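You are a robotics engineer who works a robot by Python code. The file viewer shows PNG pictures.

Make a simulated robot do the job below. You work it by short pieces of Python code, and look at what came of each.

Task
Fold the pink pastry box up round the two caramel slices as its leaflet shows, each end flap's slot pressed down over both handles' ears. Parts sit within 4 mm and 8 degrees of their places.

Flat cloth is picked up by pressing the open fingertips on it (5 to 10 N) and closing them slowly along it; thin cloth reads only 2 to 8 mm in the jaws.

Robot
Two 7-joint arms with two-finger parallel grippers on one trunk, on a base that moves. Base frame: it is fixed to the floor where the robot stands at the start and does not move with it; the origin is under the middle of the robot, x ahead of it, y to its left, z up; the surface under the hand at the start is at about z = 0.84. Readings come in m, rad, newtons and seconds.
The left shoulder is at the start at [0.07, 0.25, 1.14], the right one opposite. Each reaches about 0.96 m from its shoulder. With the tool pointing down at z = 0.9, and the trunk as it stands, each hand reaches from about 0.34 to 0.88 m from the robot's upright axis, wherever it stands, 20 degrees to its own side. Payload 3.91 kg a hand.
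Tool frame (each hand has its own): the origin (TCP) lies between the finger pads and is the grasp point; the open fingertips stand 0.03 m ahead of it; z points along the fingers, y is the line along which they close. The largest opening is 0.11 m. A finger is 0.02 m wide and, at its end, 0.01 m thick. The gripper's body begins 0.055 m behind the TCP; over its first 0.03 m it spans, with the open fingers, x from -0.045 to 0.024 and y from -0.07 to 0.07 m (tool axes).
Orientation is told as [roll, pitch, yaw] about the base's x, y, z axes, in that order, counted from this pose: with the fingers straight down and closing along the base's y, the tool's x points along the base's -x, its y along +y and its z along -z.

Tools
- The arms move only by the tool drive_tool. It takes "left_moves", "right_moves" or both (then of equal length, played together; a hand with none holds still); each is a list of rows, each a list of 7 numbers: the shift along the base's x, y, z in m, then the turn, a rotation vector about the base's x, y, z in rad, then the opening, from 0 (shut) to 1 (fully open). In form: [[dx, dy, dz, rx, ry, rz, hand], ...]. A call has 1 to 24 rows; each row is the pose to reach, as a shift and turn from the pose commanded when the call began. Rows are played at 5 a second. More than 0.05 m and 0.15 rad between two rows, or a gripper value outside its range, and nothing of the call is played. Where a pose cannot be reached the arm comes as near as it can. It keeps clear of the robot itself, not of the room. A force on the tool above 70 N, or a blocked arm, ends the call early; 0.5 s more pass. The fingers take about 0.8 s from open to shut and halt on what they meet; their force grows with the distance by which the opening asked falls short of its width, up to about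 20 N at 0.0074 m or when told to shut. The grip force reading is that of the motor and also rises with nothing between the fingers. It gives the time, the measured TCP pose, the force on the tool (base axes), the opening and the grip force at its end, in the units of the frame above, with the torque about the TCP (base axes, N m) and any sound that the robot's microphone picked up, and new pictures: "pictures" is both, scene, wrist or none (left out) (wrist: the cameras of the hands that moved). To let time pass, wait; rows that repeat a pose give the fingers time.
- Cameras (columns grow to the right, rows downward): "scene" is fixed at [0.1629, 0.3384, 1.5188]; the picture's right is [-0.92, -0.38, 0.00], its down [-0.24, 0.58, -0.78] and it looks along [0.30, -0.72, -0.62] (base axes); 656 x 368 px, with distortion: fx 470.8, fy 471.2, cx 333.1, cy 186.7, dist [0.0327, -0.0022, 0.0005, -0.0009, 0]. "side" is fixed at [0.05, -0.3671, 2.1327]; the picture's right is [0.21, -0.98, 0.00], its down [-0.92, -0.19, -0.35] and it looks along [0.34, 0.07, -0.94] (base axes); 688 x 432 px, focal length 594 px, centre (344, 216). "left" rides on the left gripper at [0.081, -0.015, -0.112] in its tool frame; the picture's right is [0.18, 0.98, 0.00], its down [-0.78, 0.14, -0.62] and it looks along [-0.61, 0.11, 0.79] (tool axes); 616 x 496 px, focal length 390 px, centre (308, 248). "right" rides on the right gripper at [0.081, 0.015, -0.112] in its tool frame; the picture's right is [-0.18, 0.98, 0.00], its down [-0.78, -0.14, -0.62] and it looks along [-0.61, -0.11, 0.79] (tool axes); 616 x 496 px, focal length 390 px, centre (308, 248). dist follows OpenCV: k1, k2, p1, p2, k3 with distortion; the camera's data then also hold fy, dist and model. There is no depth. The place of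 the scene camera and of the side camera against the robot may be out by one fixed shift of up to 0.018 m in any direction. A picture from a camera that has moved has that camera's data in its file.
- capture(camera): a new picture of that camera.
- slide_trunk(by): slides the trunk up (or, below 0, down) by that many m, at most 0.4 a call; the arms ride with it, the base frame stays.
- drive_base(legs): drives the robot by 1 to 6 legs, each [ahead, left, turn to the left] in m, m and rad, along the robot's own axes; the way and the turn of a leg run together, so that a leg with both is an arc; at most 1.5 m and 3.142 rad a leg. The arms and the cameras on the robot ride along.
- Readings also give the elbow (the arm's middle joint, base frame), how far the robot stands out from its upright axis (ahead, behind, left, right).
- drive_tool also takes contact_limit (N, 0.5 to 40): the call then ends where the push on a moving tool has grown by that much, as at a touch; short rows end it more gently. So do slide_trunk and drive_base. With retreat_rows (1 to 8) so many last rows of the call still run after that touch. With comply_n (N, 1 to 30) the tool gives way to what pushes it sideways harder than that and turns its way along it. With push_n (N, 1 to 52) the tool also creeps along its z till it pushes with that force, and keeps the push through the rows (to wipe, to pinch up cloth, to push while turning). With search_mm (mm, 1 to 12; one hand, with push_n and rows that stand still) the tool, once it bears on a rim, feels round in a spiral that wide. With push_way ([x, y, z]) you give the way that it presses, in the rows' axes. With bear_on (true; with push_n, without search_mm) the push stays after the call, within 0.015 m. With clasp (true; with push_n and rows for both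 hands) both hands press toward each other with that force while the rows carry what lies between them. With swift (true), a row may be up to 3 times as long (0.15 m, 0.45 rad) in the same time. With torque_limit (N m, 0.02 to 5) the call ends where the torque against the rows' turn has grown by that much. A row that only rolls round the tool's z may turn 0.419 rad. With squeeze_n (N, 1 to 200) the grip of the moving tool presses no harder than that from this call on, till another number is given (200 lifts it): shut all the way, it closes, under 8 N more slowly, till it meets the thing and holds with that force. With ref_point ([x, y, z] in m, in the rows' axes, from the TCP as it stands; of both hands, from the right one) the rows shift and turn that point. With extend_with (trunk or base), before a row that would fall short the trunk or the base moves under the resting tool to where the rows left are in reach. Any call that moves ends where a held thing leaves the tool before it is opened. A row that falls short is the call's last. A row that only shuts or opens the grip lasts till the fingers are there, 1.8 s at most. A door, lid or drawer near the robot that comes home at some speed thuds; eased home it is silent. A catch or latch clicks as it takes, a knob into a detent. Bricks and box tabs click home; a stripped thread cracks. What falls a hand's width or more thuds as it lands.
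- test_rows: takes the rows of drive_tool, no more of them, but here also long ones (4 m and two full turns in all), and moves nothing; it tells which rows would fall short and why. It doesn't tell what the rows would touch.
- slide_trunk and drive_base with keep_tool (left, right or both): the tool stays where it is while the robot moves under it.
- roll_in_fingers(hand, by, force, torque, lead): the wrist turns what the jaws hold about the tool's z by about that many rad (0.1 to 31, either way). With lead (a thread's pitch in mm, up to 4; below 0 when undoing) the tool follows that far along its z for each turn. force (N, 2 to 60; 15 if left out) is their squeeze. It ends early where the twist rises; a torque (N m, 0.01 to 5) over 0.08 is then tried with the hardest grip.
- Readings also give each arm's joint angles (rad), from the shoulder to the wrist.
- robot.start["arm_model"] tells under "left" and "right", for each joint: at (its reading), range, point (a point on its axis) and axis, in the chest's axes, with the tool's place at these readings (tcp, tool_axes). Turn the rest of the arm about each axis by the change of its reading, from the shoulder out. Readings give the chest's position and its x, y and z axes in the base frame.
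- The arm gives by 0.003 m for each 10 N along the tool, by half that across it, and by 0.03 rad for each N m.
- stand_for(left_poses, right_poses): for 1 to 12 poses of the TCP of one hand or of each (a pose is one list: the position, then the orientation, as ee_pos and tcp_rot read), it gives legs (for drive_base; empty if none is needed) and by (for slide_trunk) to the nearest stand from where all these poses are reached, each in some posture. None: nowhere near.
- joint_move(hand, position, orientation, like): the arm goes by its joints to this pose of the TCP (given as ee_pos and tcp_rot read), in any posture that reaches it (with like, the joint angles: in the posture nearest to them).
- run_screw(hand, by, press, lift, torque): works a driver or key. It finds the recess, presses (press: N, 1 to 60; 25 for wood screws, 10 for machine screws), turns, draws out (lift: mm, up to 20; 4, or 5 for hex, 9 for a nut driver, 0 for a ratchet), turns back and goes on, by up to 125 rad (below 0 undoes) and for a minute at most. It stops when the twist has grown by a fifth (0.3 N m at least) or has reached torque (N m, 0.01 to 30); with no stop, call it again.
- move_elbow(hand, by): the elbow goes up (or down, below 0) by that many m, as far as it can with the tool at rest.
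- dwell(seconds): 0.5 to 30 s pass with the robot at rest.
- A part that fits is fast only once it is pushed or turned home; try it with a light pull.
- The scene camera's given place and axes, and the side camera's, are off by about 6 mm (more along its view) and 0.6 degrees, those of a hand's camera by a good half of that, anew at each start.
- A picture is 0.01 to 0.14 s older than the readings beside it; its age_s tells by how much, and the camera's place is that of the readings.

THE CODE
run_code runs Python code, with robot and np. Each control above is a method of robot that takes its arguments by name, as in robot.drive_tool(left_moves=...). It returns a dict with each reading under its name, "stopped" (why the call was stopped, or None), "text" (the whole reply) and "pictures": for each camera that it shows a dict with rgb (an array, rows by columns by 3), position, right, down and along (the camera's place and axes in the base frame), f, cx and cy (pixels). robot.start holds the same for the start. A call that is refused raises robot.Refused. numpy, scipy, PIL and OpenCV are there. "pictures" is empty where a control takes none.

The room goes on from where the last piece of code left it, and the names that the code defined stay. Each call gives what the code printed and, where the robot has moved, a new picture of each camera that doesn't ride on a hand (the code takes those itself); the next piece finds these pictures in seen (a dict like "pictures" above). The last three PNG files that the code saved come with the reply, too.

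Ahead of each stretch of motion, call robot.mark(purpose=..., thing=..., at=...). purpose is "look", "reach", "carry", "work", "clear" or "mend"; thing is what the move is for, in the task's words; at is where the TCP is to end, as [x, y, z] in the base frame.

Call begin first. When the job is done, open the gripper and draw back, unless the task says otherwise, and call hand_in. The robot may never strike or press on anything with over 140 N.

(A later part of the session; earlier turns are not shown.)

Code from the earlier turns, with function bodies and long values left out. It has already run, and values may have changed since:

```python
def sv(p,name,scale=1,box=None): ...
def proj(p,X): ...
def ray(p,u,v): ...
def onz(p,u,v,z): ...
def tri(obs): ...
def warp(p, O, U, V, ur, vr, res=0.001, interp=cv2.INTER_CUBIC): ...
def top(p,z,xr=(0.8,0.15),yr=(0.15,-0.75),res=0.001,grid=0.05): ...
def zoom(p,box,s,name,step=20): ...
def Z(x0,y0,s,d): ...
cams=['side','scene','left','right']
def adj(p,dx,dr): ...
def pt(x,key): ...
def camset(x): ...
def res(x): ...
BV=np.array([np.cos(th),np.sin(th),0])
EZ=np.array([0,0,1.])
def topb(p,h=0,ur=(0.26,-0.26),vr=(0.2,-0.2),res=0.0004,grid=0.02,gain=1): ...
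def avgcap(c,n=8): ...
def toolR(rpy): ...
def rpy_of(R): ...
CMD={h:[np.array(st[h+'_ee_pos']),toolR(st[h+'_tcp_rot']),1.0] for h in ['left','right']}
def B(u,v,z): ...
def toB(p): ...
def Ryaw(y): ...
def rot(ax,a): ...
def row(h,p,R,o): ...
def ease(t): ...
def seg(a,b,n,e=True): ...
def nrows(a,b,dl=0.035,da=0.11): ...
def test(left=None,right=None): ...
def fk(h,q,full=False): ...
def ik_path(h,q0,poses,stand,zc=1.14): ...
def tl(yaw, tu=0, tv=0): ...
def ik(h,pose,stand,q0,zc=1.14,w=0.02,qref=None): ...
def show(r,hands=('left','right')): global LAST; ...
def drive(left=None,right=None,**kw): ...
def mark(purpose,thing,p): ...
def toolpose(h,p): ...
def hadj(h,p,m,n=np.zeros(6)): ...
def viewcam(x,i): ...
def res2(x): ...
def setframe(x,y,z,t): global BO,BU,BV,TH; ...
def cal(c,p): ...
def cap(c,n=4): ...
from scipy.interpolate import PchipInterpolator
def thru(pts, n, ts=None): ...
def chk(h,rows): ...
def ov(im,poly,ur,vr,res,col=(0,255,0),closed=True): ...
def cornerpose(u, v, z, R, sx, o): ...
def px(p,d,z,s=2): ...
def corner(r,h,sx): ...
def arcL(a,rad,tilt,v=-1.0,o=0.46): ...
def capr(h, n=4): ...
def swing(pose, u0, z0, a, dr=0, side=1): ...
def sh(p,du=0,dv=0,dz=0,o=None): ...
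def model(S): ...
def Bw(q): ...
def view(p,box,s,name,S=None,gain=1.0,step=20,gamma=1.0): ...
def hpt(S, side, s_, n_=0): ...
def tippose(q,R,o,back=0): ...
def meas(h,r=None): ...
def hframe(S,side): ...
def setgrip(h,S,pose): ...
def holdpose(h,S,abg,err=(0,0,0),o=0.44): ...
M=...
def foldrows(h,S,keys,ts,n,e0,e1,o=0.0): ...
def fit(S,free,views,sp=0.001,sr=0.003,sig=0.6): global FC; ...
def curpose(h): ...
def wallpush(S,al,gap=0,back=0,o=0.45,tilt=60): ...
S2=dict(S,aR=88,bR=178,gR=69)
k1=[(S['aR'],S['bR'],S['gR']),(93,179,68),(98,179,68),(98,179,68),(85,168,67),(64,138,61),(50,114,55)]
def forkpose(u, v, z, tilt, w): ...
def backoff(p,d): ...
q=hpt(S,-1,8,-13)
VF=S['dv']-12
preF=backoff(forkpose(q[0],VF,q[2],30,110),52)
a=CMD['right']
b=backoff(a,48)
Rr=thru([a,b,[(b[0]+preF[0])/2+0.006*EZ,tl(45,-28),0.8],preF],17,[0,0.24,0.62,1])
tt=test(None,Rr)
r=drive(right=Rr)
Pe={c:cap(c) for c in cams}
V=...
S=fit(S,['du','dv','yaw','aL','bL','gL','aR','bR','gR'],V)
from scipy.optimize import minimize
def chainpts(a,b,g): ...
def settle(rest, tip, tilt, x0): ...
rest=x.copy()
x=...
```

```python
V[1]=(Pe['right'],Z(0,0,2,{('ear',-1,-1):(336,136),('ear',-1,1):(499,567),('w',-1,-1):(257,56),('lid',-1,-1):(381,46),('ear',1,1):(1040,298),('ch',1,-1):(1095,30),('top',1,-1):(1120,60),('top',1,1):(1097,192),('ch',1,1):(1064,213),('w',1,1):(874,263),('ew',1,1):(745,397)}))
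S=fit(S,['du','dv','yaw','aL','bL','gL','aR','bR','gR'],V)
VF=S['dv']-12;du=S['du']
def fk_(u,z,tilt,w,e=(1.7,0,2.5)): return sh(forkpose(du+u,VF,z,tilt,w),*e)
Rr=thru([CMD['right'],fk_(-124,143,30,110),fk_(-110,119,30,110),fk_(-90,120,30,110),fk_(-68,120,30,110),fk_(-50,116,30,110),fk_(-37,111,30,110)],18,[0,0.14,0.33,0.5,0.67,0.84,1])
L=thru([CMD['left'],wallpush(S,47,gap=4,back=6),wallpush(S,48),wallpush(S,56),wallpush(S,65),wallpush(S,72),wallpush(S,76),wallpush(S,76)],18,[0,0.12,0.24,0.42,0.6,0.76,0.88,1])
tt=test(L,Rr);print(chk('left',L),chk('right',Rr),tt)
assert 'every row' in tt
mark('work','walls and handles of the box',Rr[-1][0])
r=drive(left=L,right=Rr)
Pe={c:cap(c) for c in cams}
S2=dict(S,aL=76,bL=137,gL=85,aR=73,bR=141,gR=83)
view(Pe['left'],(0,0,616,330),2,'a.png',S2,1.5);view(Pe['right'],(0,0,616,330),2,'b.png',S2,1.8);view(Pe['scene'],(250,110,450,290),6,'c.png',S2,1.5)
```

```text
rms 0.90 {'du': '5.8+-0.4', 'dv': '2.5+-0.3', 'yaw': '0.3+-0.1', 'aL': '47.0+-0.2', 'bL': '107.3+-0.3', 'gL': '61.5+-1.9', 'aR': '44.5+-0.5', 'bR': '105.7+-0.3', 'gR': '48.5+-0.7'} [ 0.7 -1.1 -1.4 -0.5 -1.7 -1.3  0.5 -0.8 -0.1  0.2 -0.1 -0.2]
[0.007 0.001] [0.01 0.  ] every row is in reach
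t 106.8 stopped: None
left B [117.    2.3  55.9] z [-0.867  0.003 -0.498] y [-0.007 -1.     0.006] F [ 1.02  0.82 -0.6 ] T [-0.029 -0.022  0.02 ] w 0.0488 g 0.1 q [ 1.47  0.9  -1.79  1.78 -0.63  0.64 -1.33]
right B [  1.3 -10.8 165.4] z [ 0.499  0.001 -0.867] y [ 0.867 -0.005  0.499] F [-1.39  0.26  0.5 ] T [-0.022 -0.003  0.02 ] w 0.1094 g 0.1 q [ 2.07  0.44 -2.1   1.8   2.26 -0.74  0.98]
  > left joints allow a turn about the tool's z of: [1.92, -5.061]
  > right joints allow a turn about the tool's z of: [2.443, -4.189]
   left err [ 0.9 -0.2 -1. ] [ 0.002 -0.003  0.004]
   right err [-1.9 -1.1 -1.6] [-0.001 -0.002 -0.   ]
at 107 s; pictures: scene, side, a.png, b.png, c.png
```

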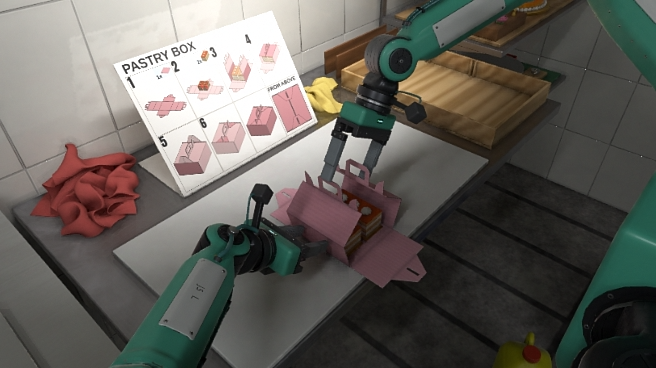

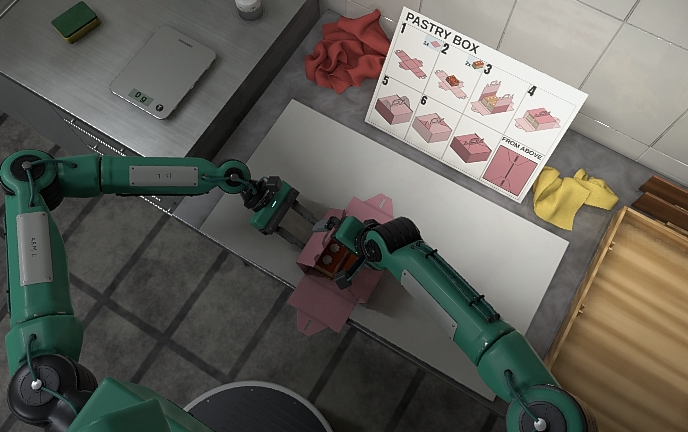

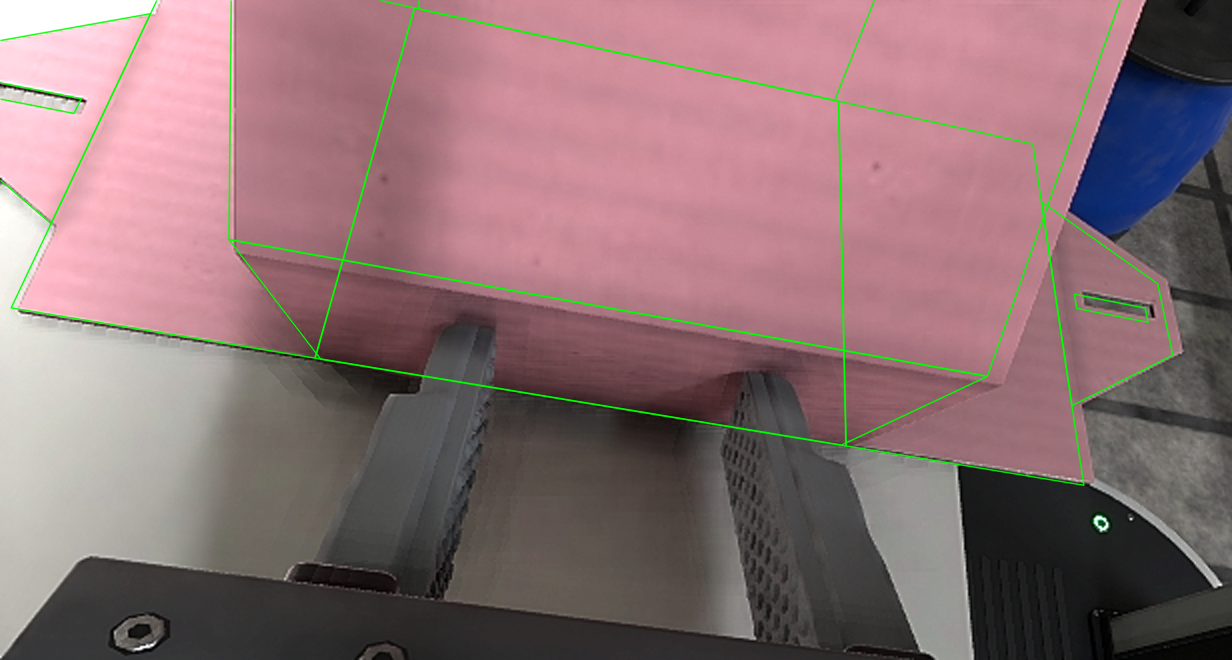

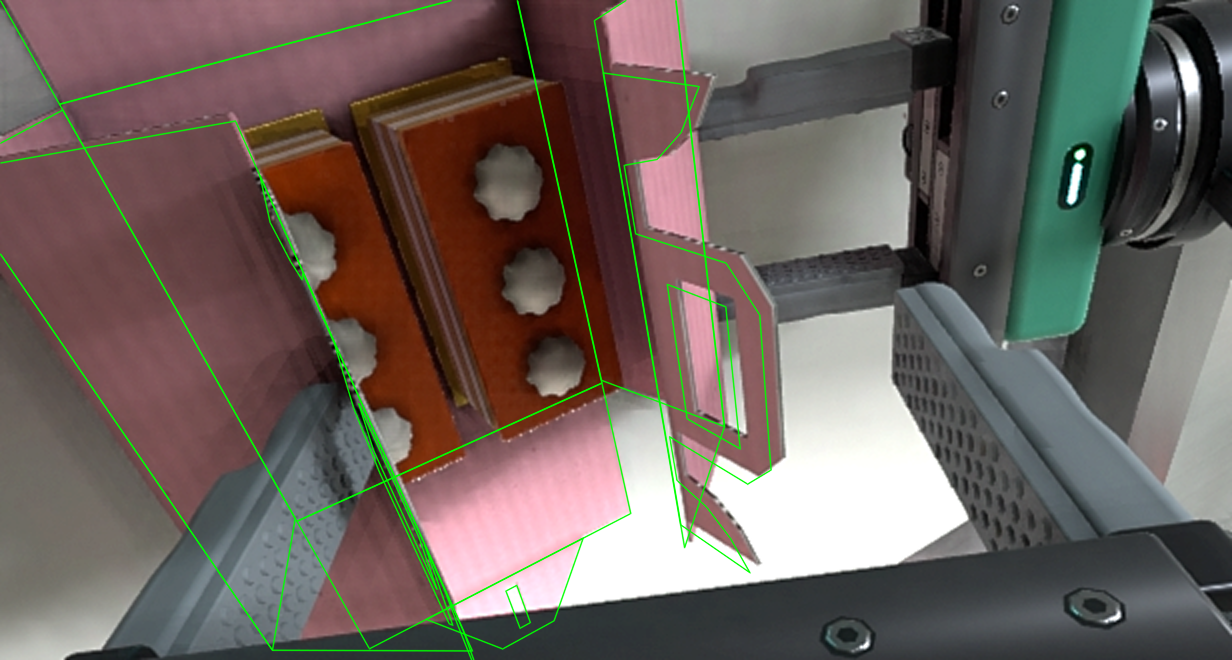

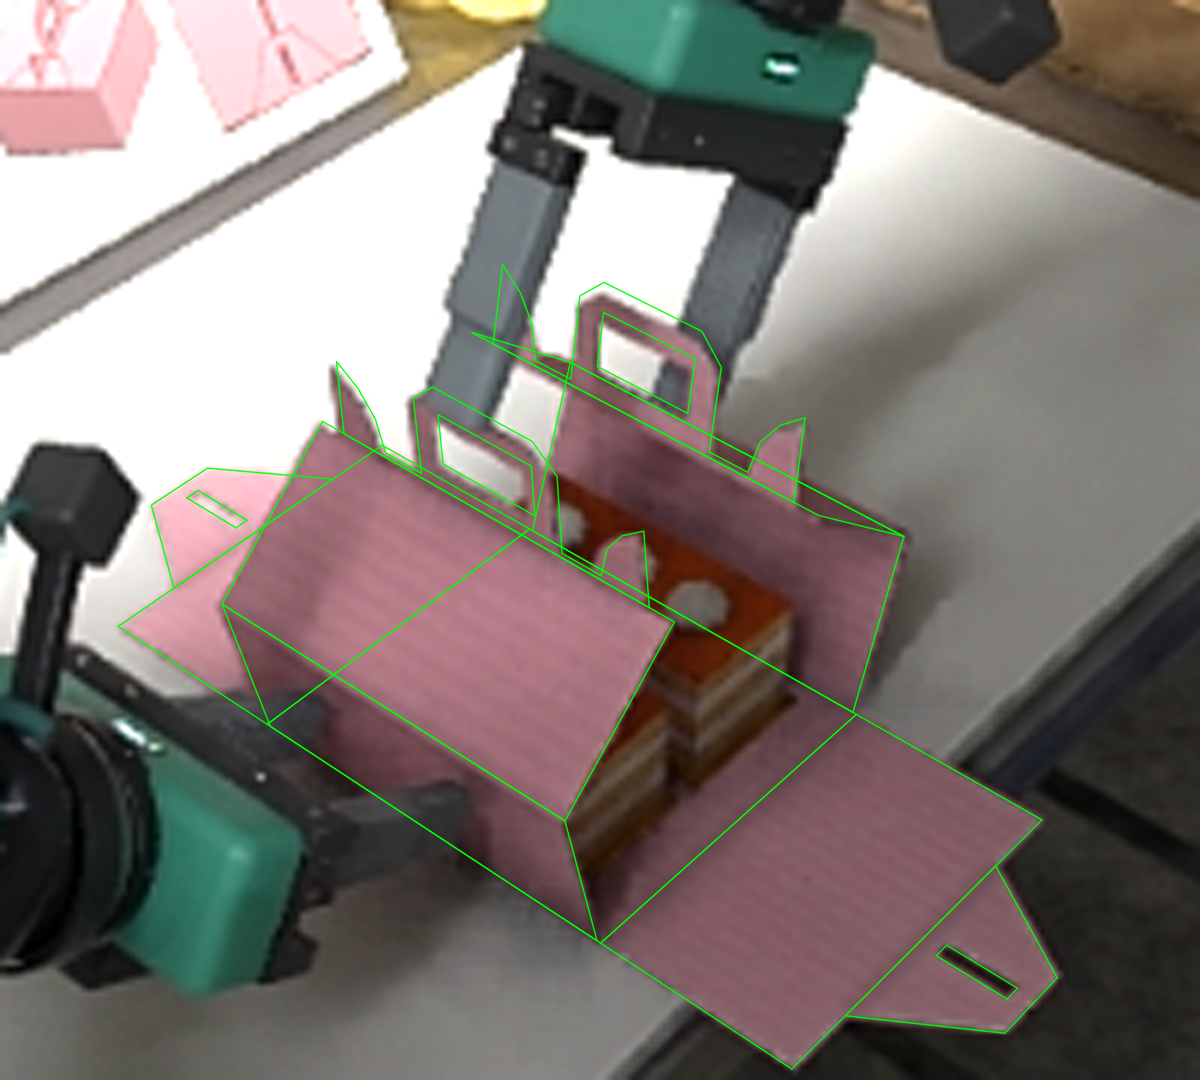

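```python
def holder(v,z,tv,w,u=None,yaw=0):
    R=tl(S['yaw']+yaw,0,tv);u=S['du'] if u is None else u
    return [B(u,S['dv']+v,z)-R[:,2]*0.030,R,w/110]
def presser(v,z,t,yaw=0,w=12):
    R=tl(S['yaw']+yaw,0,-t);return [B(S['du'],S['dv']+v,z)-R[:,2]*0.030,R,w/110]
for yawL in (0,180):
  for hv,tv in ((0,0),(6,0),(0,12)):
    for t in (45,55):
        Lr=[tippose([170,0,70],tl(90,55),0.4),tippose([150,-170,60],tl(45 if yawL==0 else 135,25,-30),0.2),presser(-195,-12,t,yawL),presser(-165,-5,t,yawL),presser(-140,55,t,yawL),presser(-84,80,t,yawL),presser(-62,92,t,yawL),presser(-48,80,t,yawL)]
        Rr=[holder(hv,100,tv,60)]+[holder(hv,69,tv,3)]*7
        print(yawL,hv,tv,t,test(Lr,Rr)[:330])
```

```text
0 0 0 45 left hand would fall short: row 2, 3, 4, 5 (row 2: joint 4 at its end (1 is at the shoulder); short by 0.029 m and 0.192 rad; another posture of the arm reaches the last pose; with extend_with the robot looks for a place from which the rows are in reach)
0 0 0 55 left hand would fall short: row 2, 3, 4, 5 (row 2: joint 4 at its end (1 is at the shoulder); short by 0.029 m and 0.192 rad; another posture of the arm reaches the last pose; with extend_with the robot looks for a place from which the rows are in reach)
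0 6 0 45 left hand would fall short: row 2, 3, 4, 5 (row 2: joint 4 at its end (1 is at the shoulder); short by 0.029 m and 0.192 rad; another posture of the arm reaches the last pose; with extend_with the robot looks for a place from which the rows are in reach)
0 6 0 55 left hand would fall short: row 2, 3, 4, 5 (row 2: joint 4 at its end (1 is at the shoulder); short by 0.029 m and 0.192 rad; another posture of the arm reaches the last pose; with extend_with the robot looks for a place from which the rows are in reach)
0 0 12 45 left hand would fall short: row 2, 3, 4, 5 (row 2: joint 4 at its end (1 is at the shoulder); short by 0.029 m and 0.192 rad; another posture of the arm reaches the last pose; with extend_with the robot looks for a place from which the rows are in reach)
0 0 12 55 left hand would fall short: row 2, 3, 4, 5 (row 2: joint 4 at its end (1 is at the shoulder); short by 0.029 m and 0.192 rad; another posture of the arm reaches the last pose; with extend_with the robot looks for a place from which the rows are in reach)
180 0 0 45 left hand would fall short: row 2, 3, 4, 5, 6 (row 2: joint 4 at its end (1 is at the shoulder); short by 0.033 m and 0.14 rad; another posture of the arm reaches the last pose; with extend_with the robot looks for a place from which the rows are in reach)
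180 0 0 55 left hand would fall short: row 2, 3, 4, 5, 6, 7 (row 2: joint 4 at its end (1 is at the shoulder); short by 0.033 m and 0.14 rad; another posture of the arm reaches the last pose; with extend_with the robot looks for a place from which the rows are in reach)
180 6 0 45 left hand would fall short: row 2, 3, 4, 5, 6 (row 2: joint 4 at its end (1 is at the shoulder); short by 0.033 m and 0.14 rad; another posture of the arm reaches the last pose; with extend_with the robot looks for a place from which the rows are in reach)
180 6 0 55 left hand would fall short: row 2, 3, 4, 5, 6, 7 (row 2: joint 4 at its end (1 is at the shoulder); short by 0.033 m and 0.14 rad; another posture of the arm reaches the last pose; with extend_with the robot looks for a place from which the rows are in reach)
180 0 12 45 left hand would fall short: row 2, 3, 4, 5, 6 (row 2: joint 4 at its end (1 is at the shoulder); short by 0.033 m and 0.14 rad; another posture of the arm reaches the last pose; with extend_with the robot looks for a place from which the rows are in reach)
180 0 12 55 left hand would fall short: row 2, 3, 4, 5, 6, 7 (row 2: joint 4 at its end (1 is at the shoulder); short by 0.033 m and 0.14 rad; another posture of the arm reaches the last pose; with extend_with the robot looks for a place from which the rows are in reach)
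at 107 s; pictures: scene, side
```

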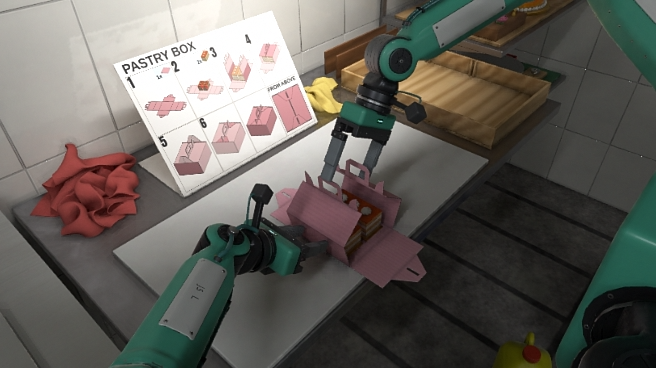

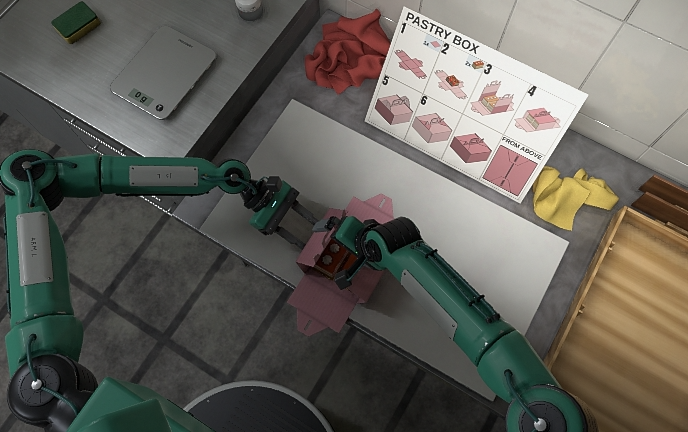

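```python
E=(1.7,1.0,2.5)
Rr=[fk_(-37,z,t,w,E) for z,t,w in [(110.5,27,110),(110,22,106),(109,16,101),(107.5,10,95),(106,4,89),(105,0,84),(104,0,80)]]
Rr+=[fk_(-w/2,z,0,w,E) for z,w in [(103,70),(101.5,60),(99.5,50),(97.5,40),(95,30),(92,21),(89,14),(86,9),(86,9)]]
a=CMD['left']
L=[a]*6+[backoff(a,d) for d in (3,10,20,30,38,42)]
tt=test(L+[L[-1]]*4,Rr);print(chk('left',L),chk('right',Rr),tt)
assert 'every row' in tt
mark('work','both handles of the box',Rr[-1][0])
r=drive(left=L,right=Rr)
Pe={c:cap(c) for c in cams}
S2=dict(S,aL=91,bL=164,gL=92,aR=91,bR=164,gR=92)
view(Pe['left'],(0,0,616,330),2,'a.png',S2,1.5);view(Pe['right'],(0,0,616,330),2,'b.png',S2,1.8);view(Pe['scene'],(250,110,450,290),6,'c.png',S2,1.5)
```

```text
[0.01 0.  ] [0.007 0.105] every row is in reach
t 110.0 stopped: None
left B [151.6   1.4  78.2] z [-0.868  0.003 -0.497] y [-0.007 -1.     0.006] F [-0.38 -0.19 -0.2 ] T [ 0.012 -0.025  0.02 ] w 0.0488 g 0.2 q [ 1.49  0.97 -1.76  1.79 -0.62  0.72 -1.33]
right B [  6.3  -8.1 116.4] z [-0.007 -0.001 -1.   ] y [ 1.    -0.005 -0.007] F [-0.44 -0.06  0.6 ] T [0. 0. 0.] w 0.0085 g 0.9 q [ 2.13  0.13 -2.23  1.66  2.16 -1.03  1.16]
  > left joints allow a turn about the tool's z of: [1.92, -5.061]
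  > right joints allow a turn about the tool's z of: [2.094, -4.189]
   left err [-0.8 -1.1  0.3] [ 0.002 -0.004  0.004]
   right err [-1.2  0.4 -2.1] [ 0.001 -0.007  0.   ]
at 110 s; pictures: scene, side, a.png, b.png, c.png
```

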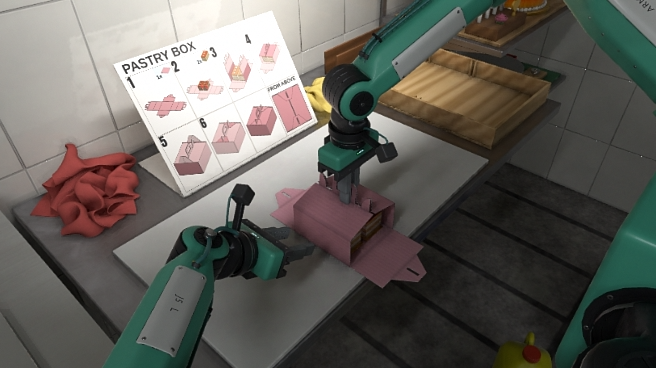

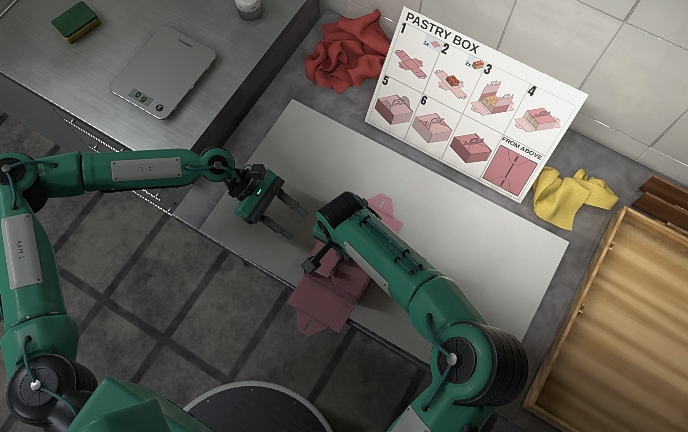

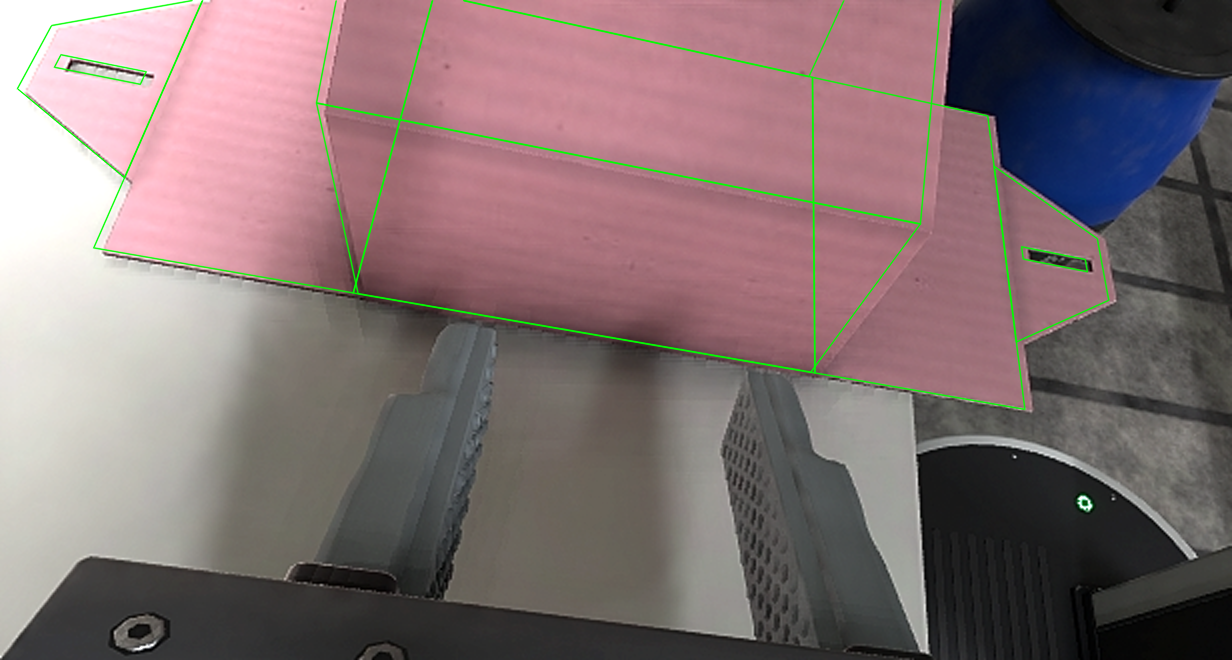

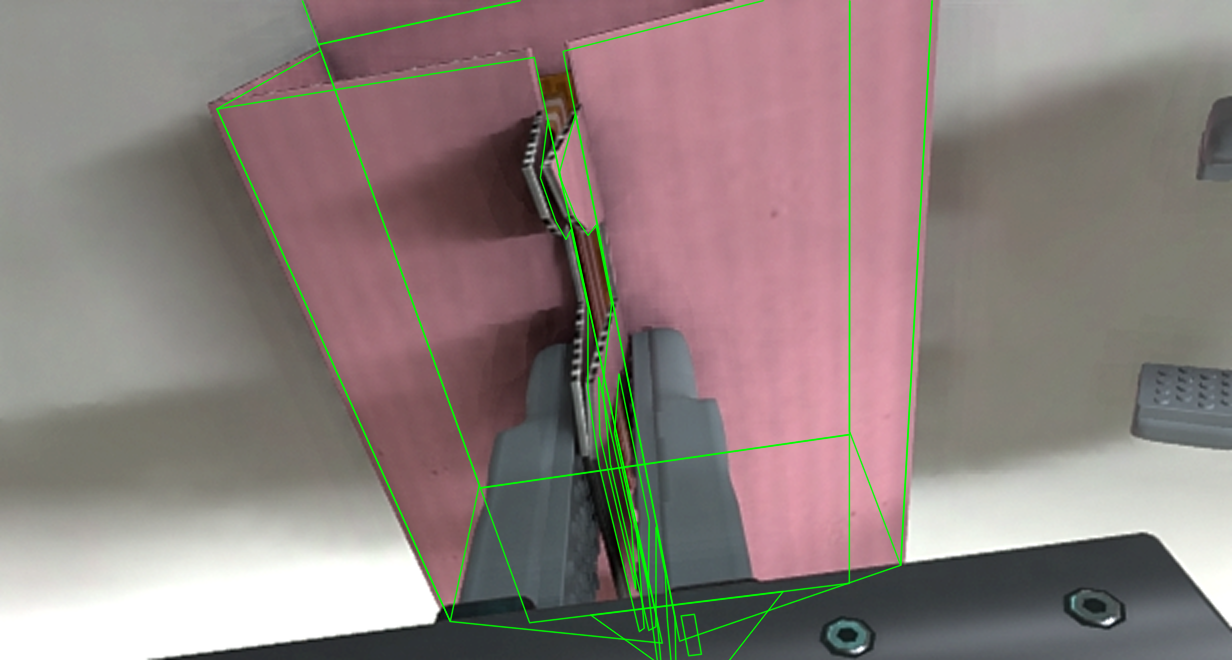

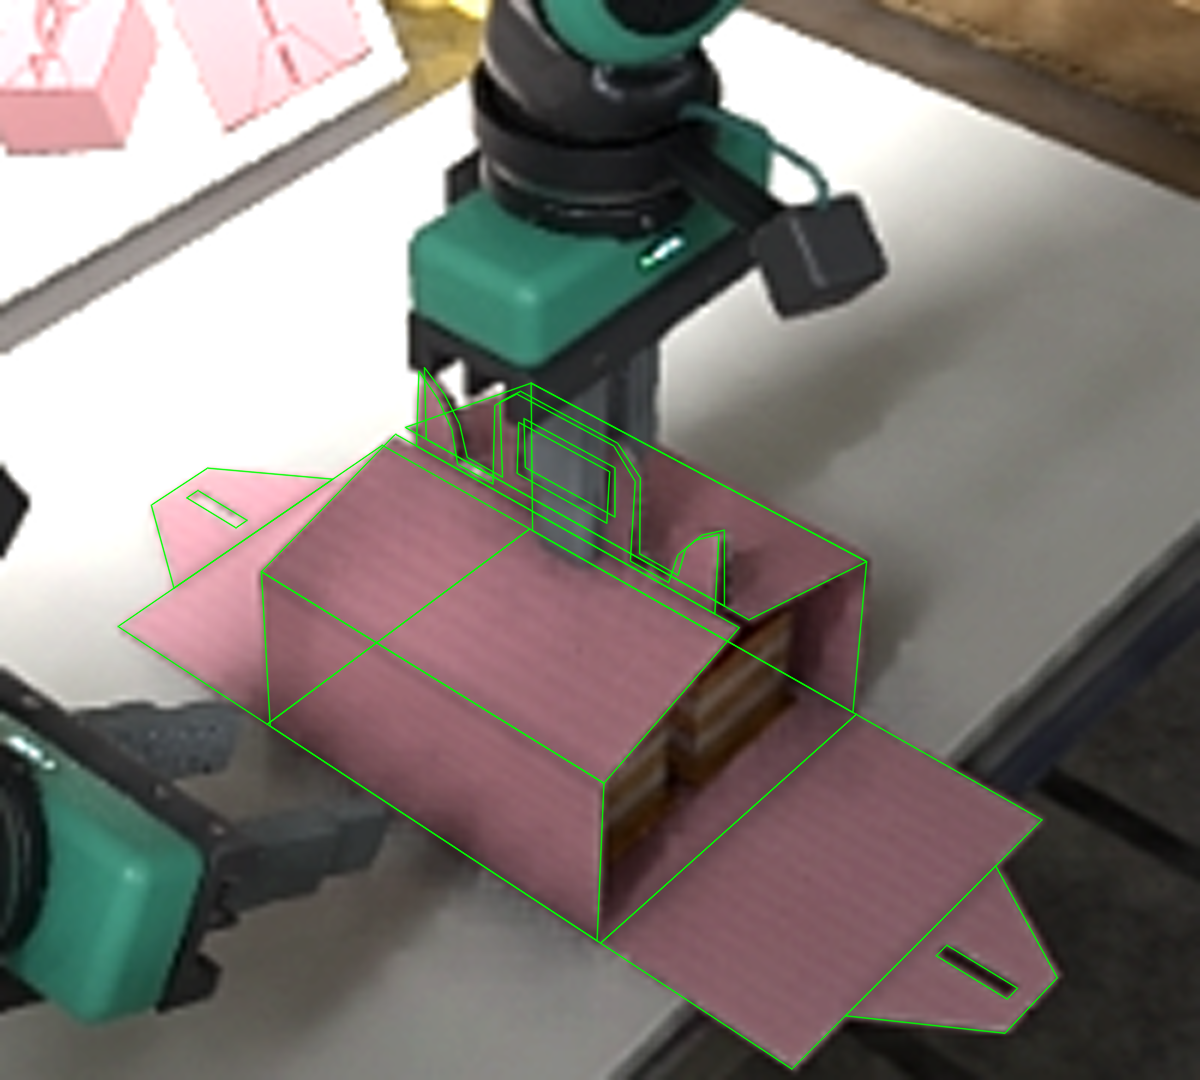

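```python
def sideR(t,psi): return rot(EZ,np.radians(psi+S['yaw']))@tl(90,t)
print((sideR(60,20)[:,2]@M).round(2))
# finger pair as edge samples in the tool frame (mm): 20 wide, 20 thick at the end, 32 thick from 20 mm back
def fingerpts():
    P_=[]
    for z0,z1,hy in ((30,10,10.5),(10,-55,16.5)):
        for z in np.arange(z0,z1-0.01,-0.5):
            for x in (-10,10):
                for y in (-hy,hy): P_.append((x,y,z))
        for s_ in np.arange(-1,1.01,0.05):
            for x in (-10,10): P_.append((x,s_*hy,z0))
            for y in (-hy,hy): P_.append((s_*10,y,z0))
    for z in np.arange(30,-20,-1.0):
        for y in np.arange(-10,10.1,2): P_.append((10,y,z))
    return np.array(P_,float)
FP=fingerpts()
def flapframe(S,th_,ph):
    # near end; returns hinge point, direction along the flap, outer normal (box frame, mm; yaw ignored)
    a,b=np.radians([th_,th_+ph]);H=np.array([S['du'],S['dv']-72-72.7*np.cos(a),-0.6+72.7*np.sin(a)])
    return H,np.array([0,-np.cos(b),np.sin(b)]),np.array([0,-np.sin(b),-np.cos(b)])
def flappush(S,th_,ph,t,psi,uf=18,df=23,gap=0,o=0.0,verbose=False):
    R=sideR(t,psi);Rb=M.T@R;H,d,n=flapframe(S,th_,ph)
    H=H+np.array([(H[1]-S['dv'])*np.radians(S['yaw']),0,0])
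    pts=FP@Rb.T
    # reference: the far end of the fingertip's lower edge, sliding to its upper edge while the flap is still low
    cands=[Rb@np.array([sx*10,sy*10.5,30]) for sx in (-1,1) for sy in (-1,1)]
    far=sorted(cands,key=lambda c:-c[1])
    yfar=np.sign((Rb[:,1])[1]);lo=Rb@np.array([-10,yfar*10.5,30]);up=Rb@np.array([10,yfar*10.5,30])
    w=np.clip((th_+ph-60)/60,0,1);ref=lo*w+up*(1-w);ref[0]=lo[0]
    T=H+d*df+np.array([uf,0,0])-ref
    X=pts+T-H;dd=X@d;nn=X@n;uu=X[:,0]
    ins=(dd>0)&(dd<39.2)&(np.abs(uu)<39.9-dd*0.658)
    i=np.argmin(np.where(ins,nn,1e9));T=T+n*(0.6+gap-nn[i])
    if verbose:
        X=pts+T;a=np.radians(th_);H0=np.array([S['du'],S['dv']-72,-0.6]);dw=np.array([0,-np.cos(a),np.sin(a)]);nw=np.array([0,-np.sin(a),-np.cos(a)])
        Y=X-H0;cl=np.sqrt(np.maximum(np.abs(Y[:,0])-66.3,0)**2+np.maximum(Y@dw-72.7,0)**2+(Y@nw)**2).min()
        print(th_,ph,'contact u,d',uu[i].round(1),dd[i].round(1),'TCP',T.round(1),'wall gap %.1f'%cl,'min u %.1f'%(X[:,0].min()-S['du']))
    return [Bw(T),R,o]
for th_,ph,t in [(0,0,60),(15,3,60),(30,5,61),(45,6,63),(60,6,65),(75,6,67),(88,6,68),(90,20,68),(90,40,68),(90,60,68),(90,80,68),(90,90,68)]:
    flappush(S,th_,ph,t,15,verbose=True)
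```

```text
[-0.81  0.3  -0.5 ]
0 0 contact u,d 22.1 26.8 TCP [  40.6 -183.5   -3.1] wall gap 21.8 min u 2.1
15 3 contact u,d 20.9 28.6 TCP [  40.6 -182.    25.3] wall gap 23.9 min u 2.1
30 5 contact u,d 20.5 29.5 TCP [  41.  -172.1   51.2] wall gap 22.5 min u 2.4
45 6 contact u,d 20.4 29.5 TCP [  41.8 -155.3   72.2] wall gap 18.1 min u 3.1
60 6 contact u,d 9.8 24.6 TCP [  42.7 -134.8   88.2] wall gap 13.4 min u 3.8
75 6 contact u,d 10.5 29.3 TCP [  43.5 -111.9  100.9] wall gap 12.7 min u 4.5
88 6 contact u,d 10.8 33.6 TCP [ 43.9 -88.8 107.5] wall gap 15.0 min u 4.9
90 20 contact u,d 18.0 20.0 TCP [ 43.9 -79.7 111.6] wall gap 19.0 min u 4.9
90 40 contact u,d 18.0 23.0 TCP [ 43.9 -71.7 110.6] wall gap 18.0 min u 4.9
90 60 contact u,d 18.0 23.0 TCP [ 43.9 -66.4 104.6] wall gap 12.0 min u 4.9
90 80 contact u,d 18.0 23.0 TCP [ 43.9 -63.4  97.2] wall gap 5.1 min u 4.9
90 90 contact u,d 18.0 23.0 TCP [ 43.9 -63.   93.2] wall gap 2.6 min u 4.9
at 110 s; pictures: none, as the robot has not moved
```

```python
def holdR(z,w,e=(1.2,0.5,2.3)):
    p=sh(forkpose(S['du']-w/2,VF,z,0,w),*e);R=rot(BV,0.005)@p[1];return [p[0],R,w/110]
Rr=[holdR(z,w) for z,w in [(83,9),(79,5.5),(75,5.5),(71.5,5.5),(69.3,5.5),(68.3,5.5),(68.3,5.5)]]
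st0=flappush(S,0,0,55,12,uf=19,df=25,gap=4);preN=backoff(st0,30)
L=thru([CMD['left'],tippose([128,-70,62],sideR(58,4),0.25),tippose([105,-155,42],sideR(56,10),0.04),preN],14,[0,0.33,0.7,1])
Rr+=[Rr[-1]]*7
tt=test(L,Rr);print(chk('left',L),chk('right',Rr),tt)
assert 'every row' in tt
mark('work','lids and handles of the box',Rr[-1][0])
r=drive(left=L,right=Rr)
r=drive(right=[sh(Rr[-1],o=0.0)])
Pe={c:cap(c) for c in cams}
S2=dict(S,aL=90,bL=179,gL=90,aR=90,bR=179,gR=90)
view(Pe['left'],(0,0,616,330),2,'a.png',S2,1.5);view(Pe['right'],(0,0,616,330),2,'b.png',S2,1.8);view(Pe['scene'],(250,130,450,310),6,'c.png',S2,1.5)
```

```text
[0.025 0.021] [0.004 0.005] every row is in reach
t 113.4 stopped: None
left B [  65.9 -190.1   11.7] z [-0.803  0.178 -0.569] y [-0.214 -0.977 -0.003] F [-0.76 -0.69  0.3 ] T [ 0.016  0.016 -0.03 ] w 0.0 g 6.7 q [ 1.27  0.98 -1.85  2.39 -2.39  0.4   0.35]
right B [ 5.  -8.2 98.4] z [ 0.001 -0.    -1.   ] y [ 1.    -0.005  0.001] F [-0.25  0.19  0.5 ] T [ 0.016 -0.048  0.01 ] w 0.0053 g 0.0 q [ 2.1   0.13 -2.25  1.66  2.13 -1.    1.18]
  > left joints allow a turn about the tool's z of: [3.84, -3.84]
  > right joints allow a turn about the tool's z of: [2.094, -4.189]
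   left err [ 1.6 -1.   0.4] [-0.005 -0.005  0.002]
   right err [-2.   0.8 -2.2] [ 0.    -0.004 -0.   ]
t 114.5 stopped: None
right B [ 4.9 -8.2 98.1] z [-0.001 -0.001 -1.   ] y [ 1.    -0.005 -0.001] F [-0.16 -0.47  0.5 ] T [-0.044 -0.006  0.05 ] w 0.0029 g 19.9 q [ 2.09  0.13 -2.25  1.66  2.13 -1.    1.18]
  > left_mean force: [0.2, 0.04, -0.08]
  > right_mean force: [-0.16, 0.07, 0.94]
  > right joints allow a turn about the tool's z of: [2.094, -4.189]
   right err [-2.1  0.8 -2.5] [ 0.001 -0.006  0.   ]
at 115 s; pictures: scene, side, a.png, b.png, c.png
```

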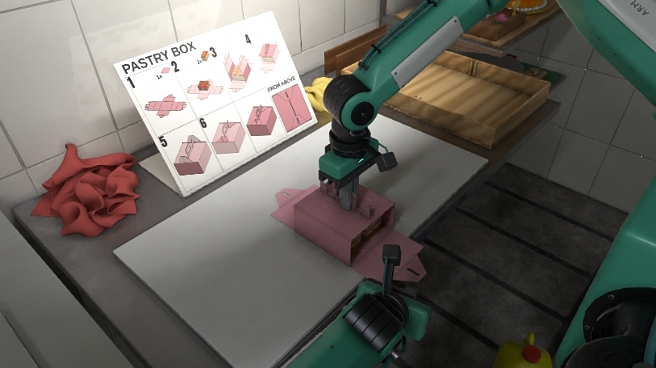

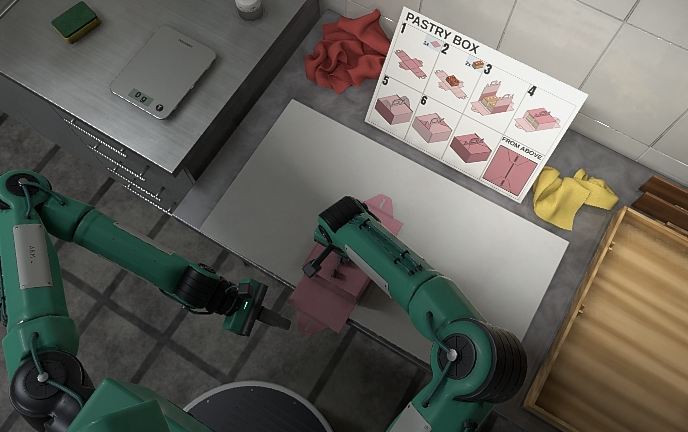

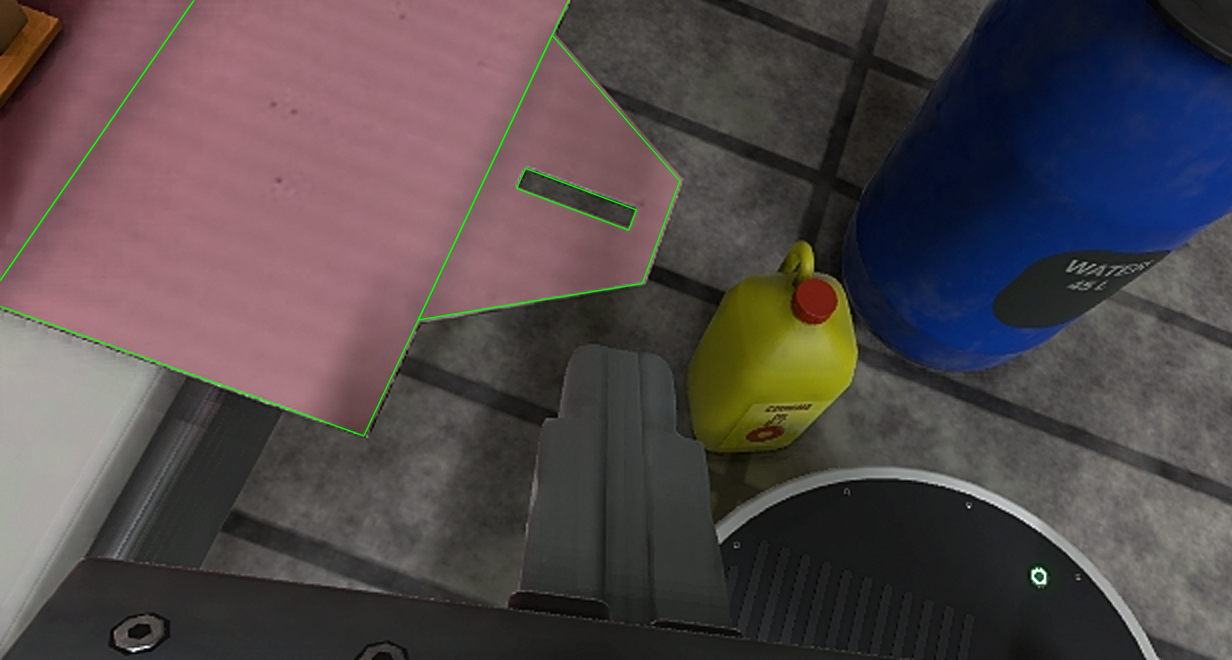

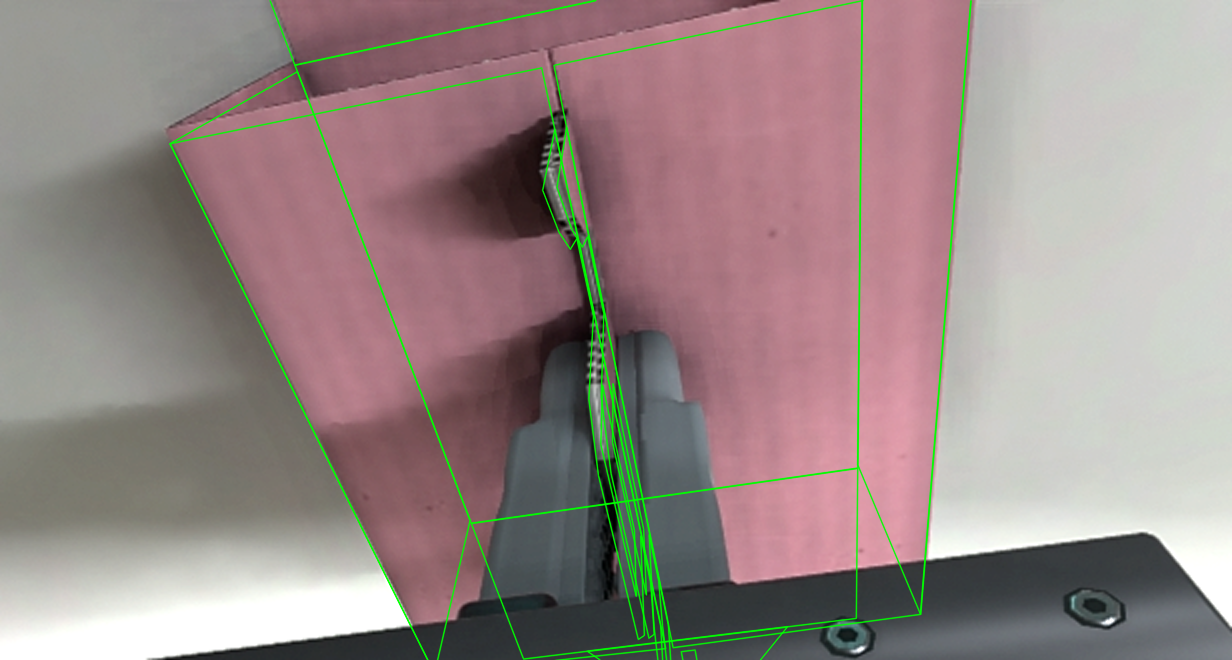

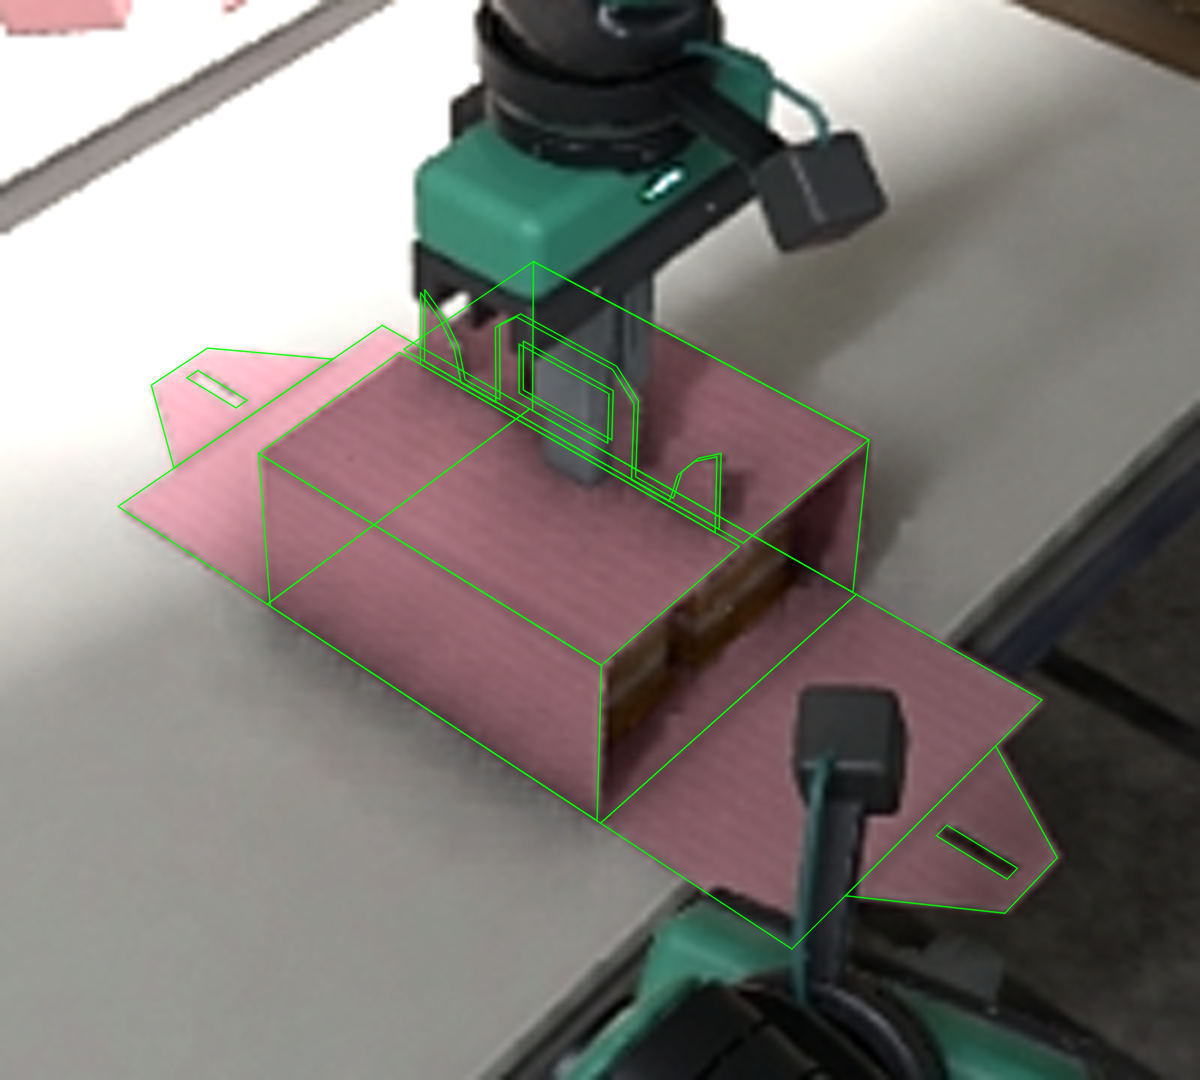

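```python
def flaprows(S,keys,ts,n,e=(0,0,0)):
    f=PchipInterpolator(ts,np.array(keys,float));out=[]
    for t in np.linspace(0,1,n+1)[1:]:
        k=f(t);out.append(sh(flappush(S,k[0],k[1],k[2],k[3],uf=k[4],df=k[5]),*e))
    return out
EL=(-1.0,0.7,0)
L=[sh(backoff(st0,d),*EL) for d in (23,13,4)]
L+=flaprows(S,[(0,0,55,12,19,25),(10,2,56,12,19,25),(45,5,63,10,19,24),(80,6,69,7,20,24),(90,9,70,5,20,24)],[0,0.16,0.5,0.84,1],18,EL)
tt=test(L);print(chk('left',L),tt)
assert 'every row' in tt
mark('work','near end wall of the box',L[-1][0])
r=drive(left=L)
Pe={c:cap(c) for c in cams}
S2.update(eN=90,fN=99)
view(Pe['left'],(0,0,616,330),2,'a.png',S2,1.5);view(Pe['right'],(150,0,450,200),4,'b.png',None,1.8);view(Pe['scene'],(250,130,450,310),6,'c.png',S2,1.5)
```

```text
[0.011 0.025] every row is in reach
t 119.1 stopped: None
left B [ 48.7 -82.  109.8] z [-0.938  0.085 -0.336] y [-0.092 -0.996  0.004] F [-0.48 -0.79  0.2 ] T [0.022 0.003 0.03 ] w 0.0 g 6.4 q [ 1.97  0.72 -2.42  2.11 -2.18 -0.34  0.49]
  > left joints allow a turn about the tool's z of: [4.014, -2.618]
   left err [ 0.5 -2.6  0.7] [ 0.003 -0.007 -0.   ]
at 119 s; pictures: scene, side, a.png, b.png, c.png
```

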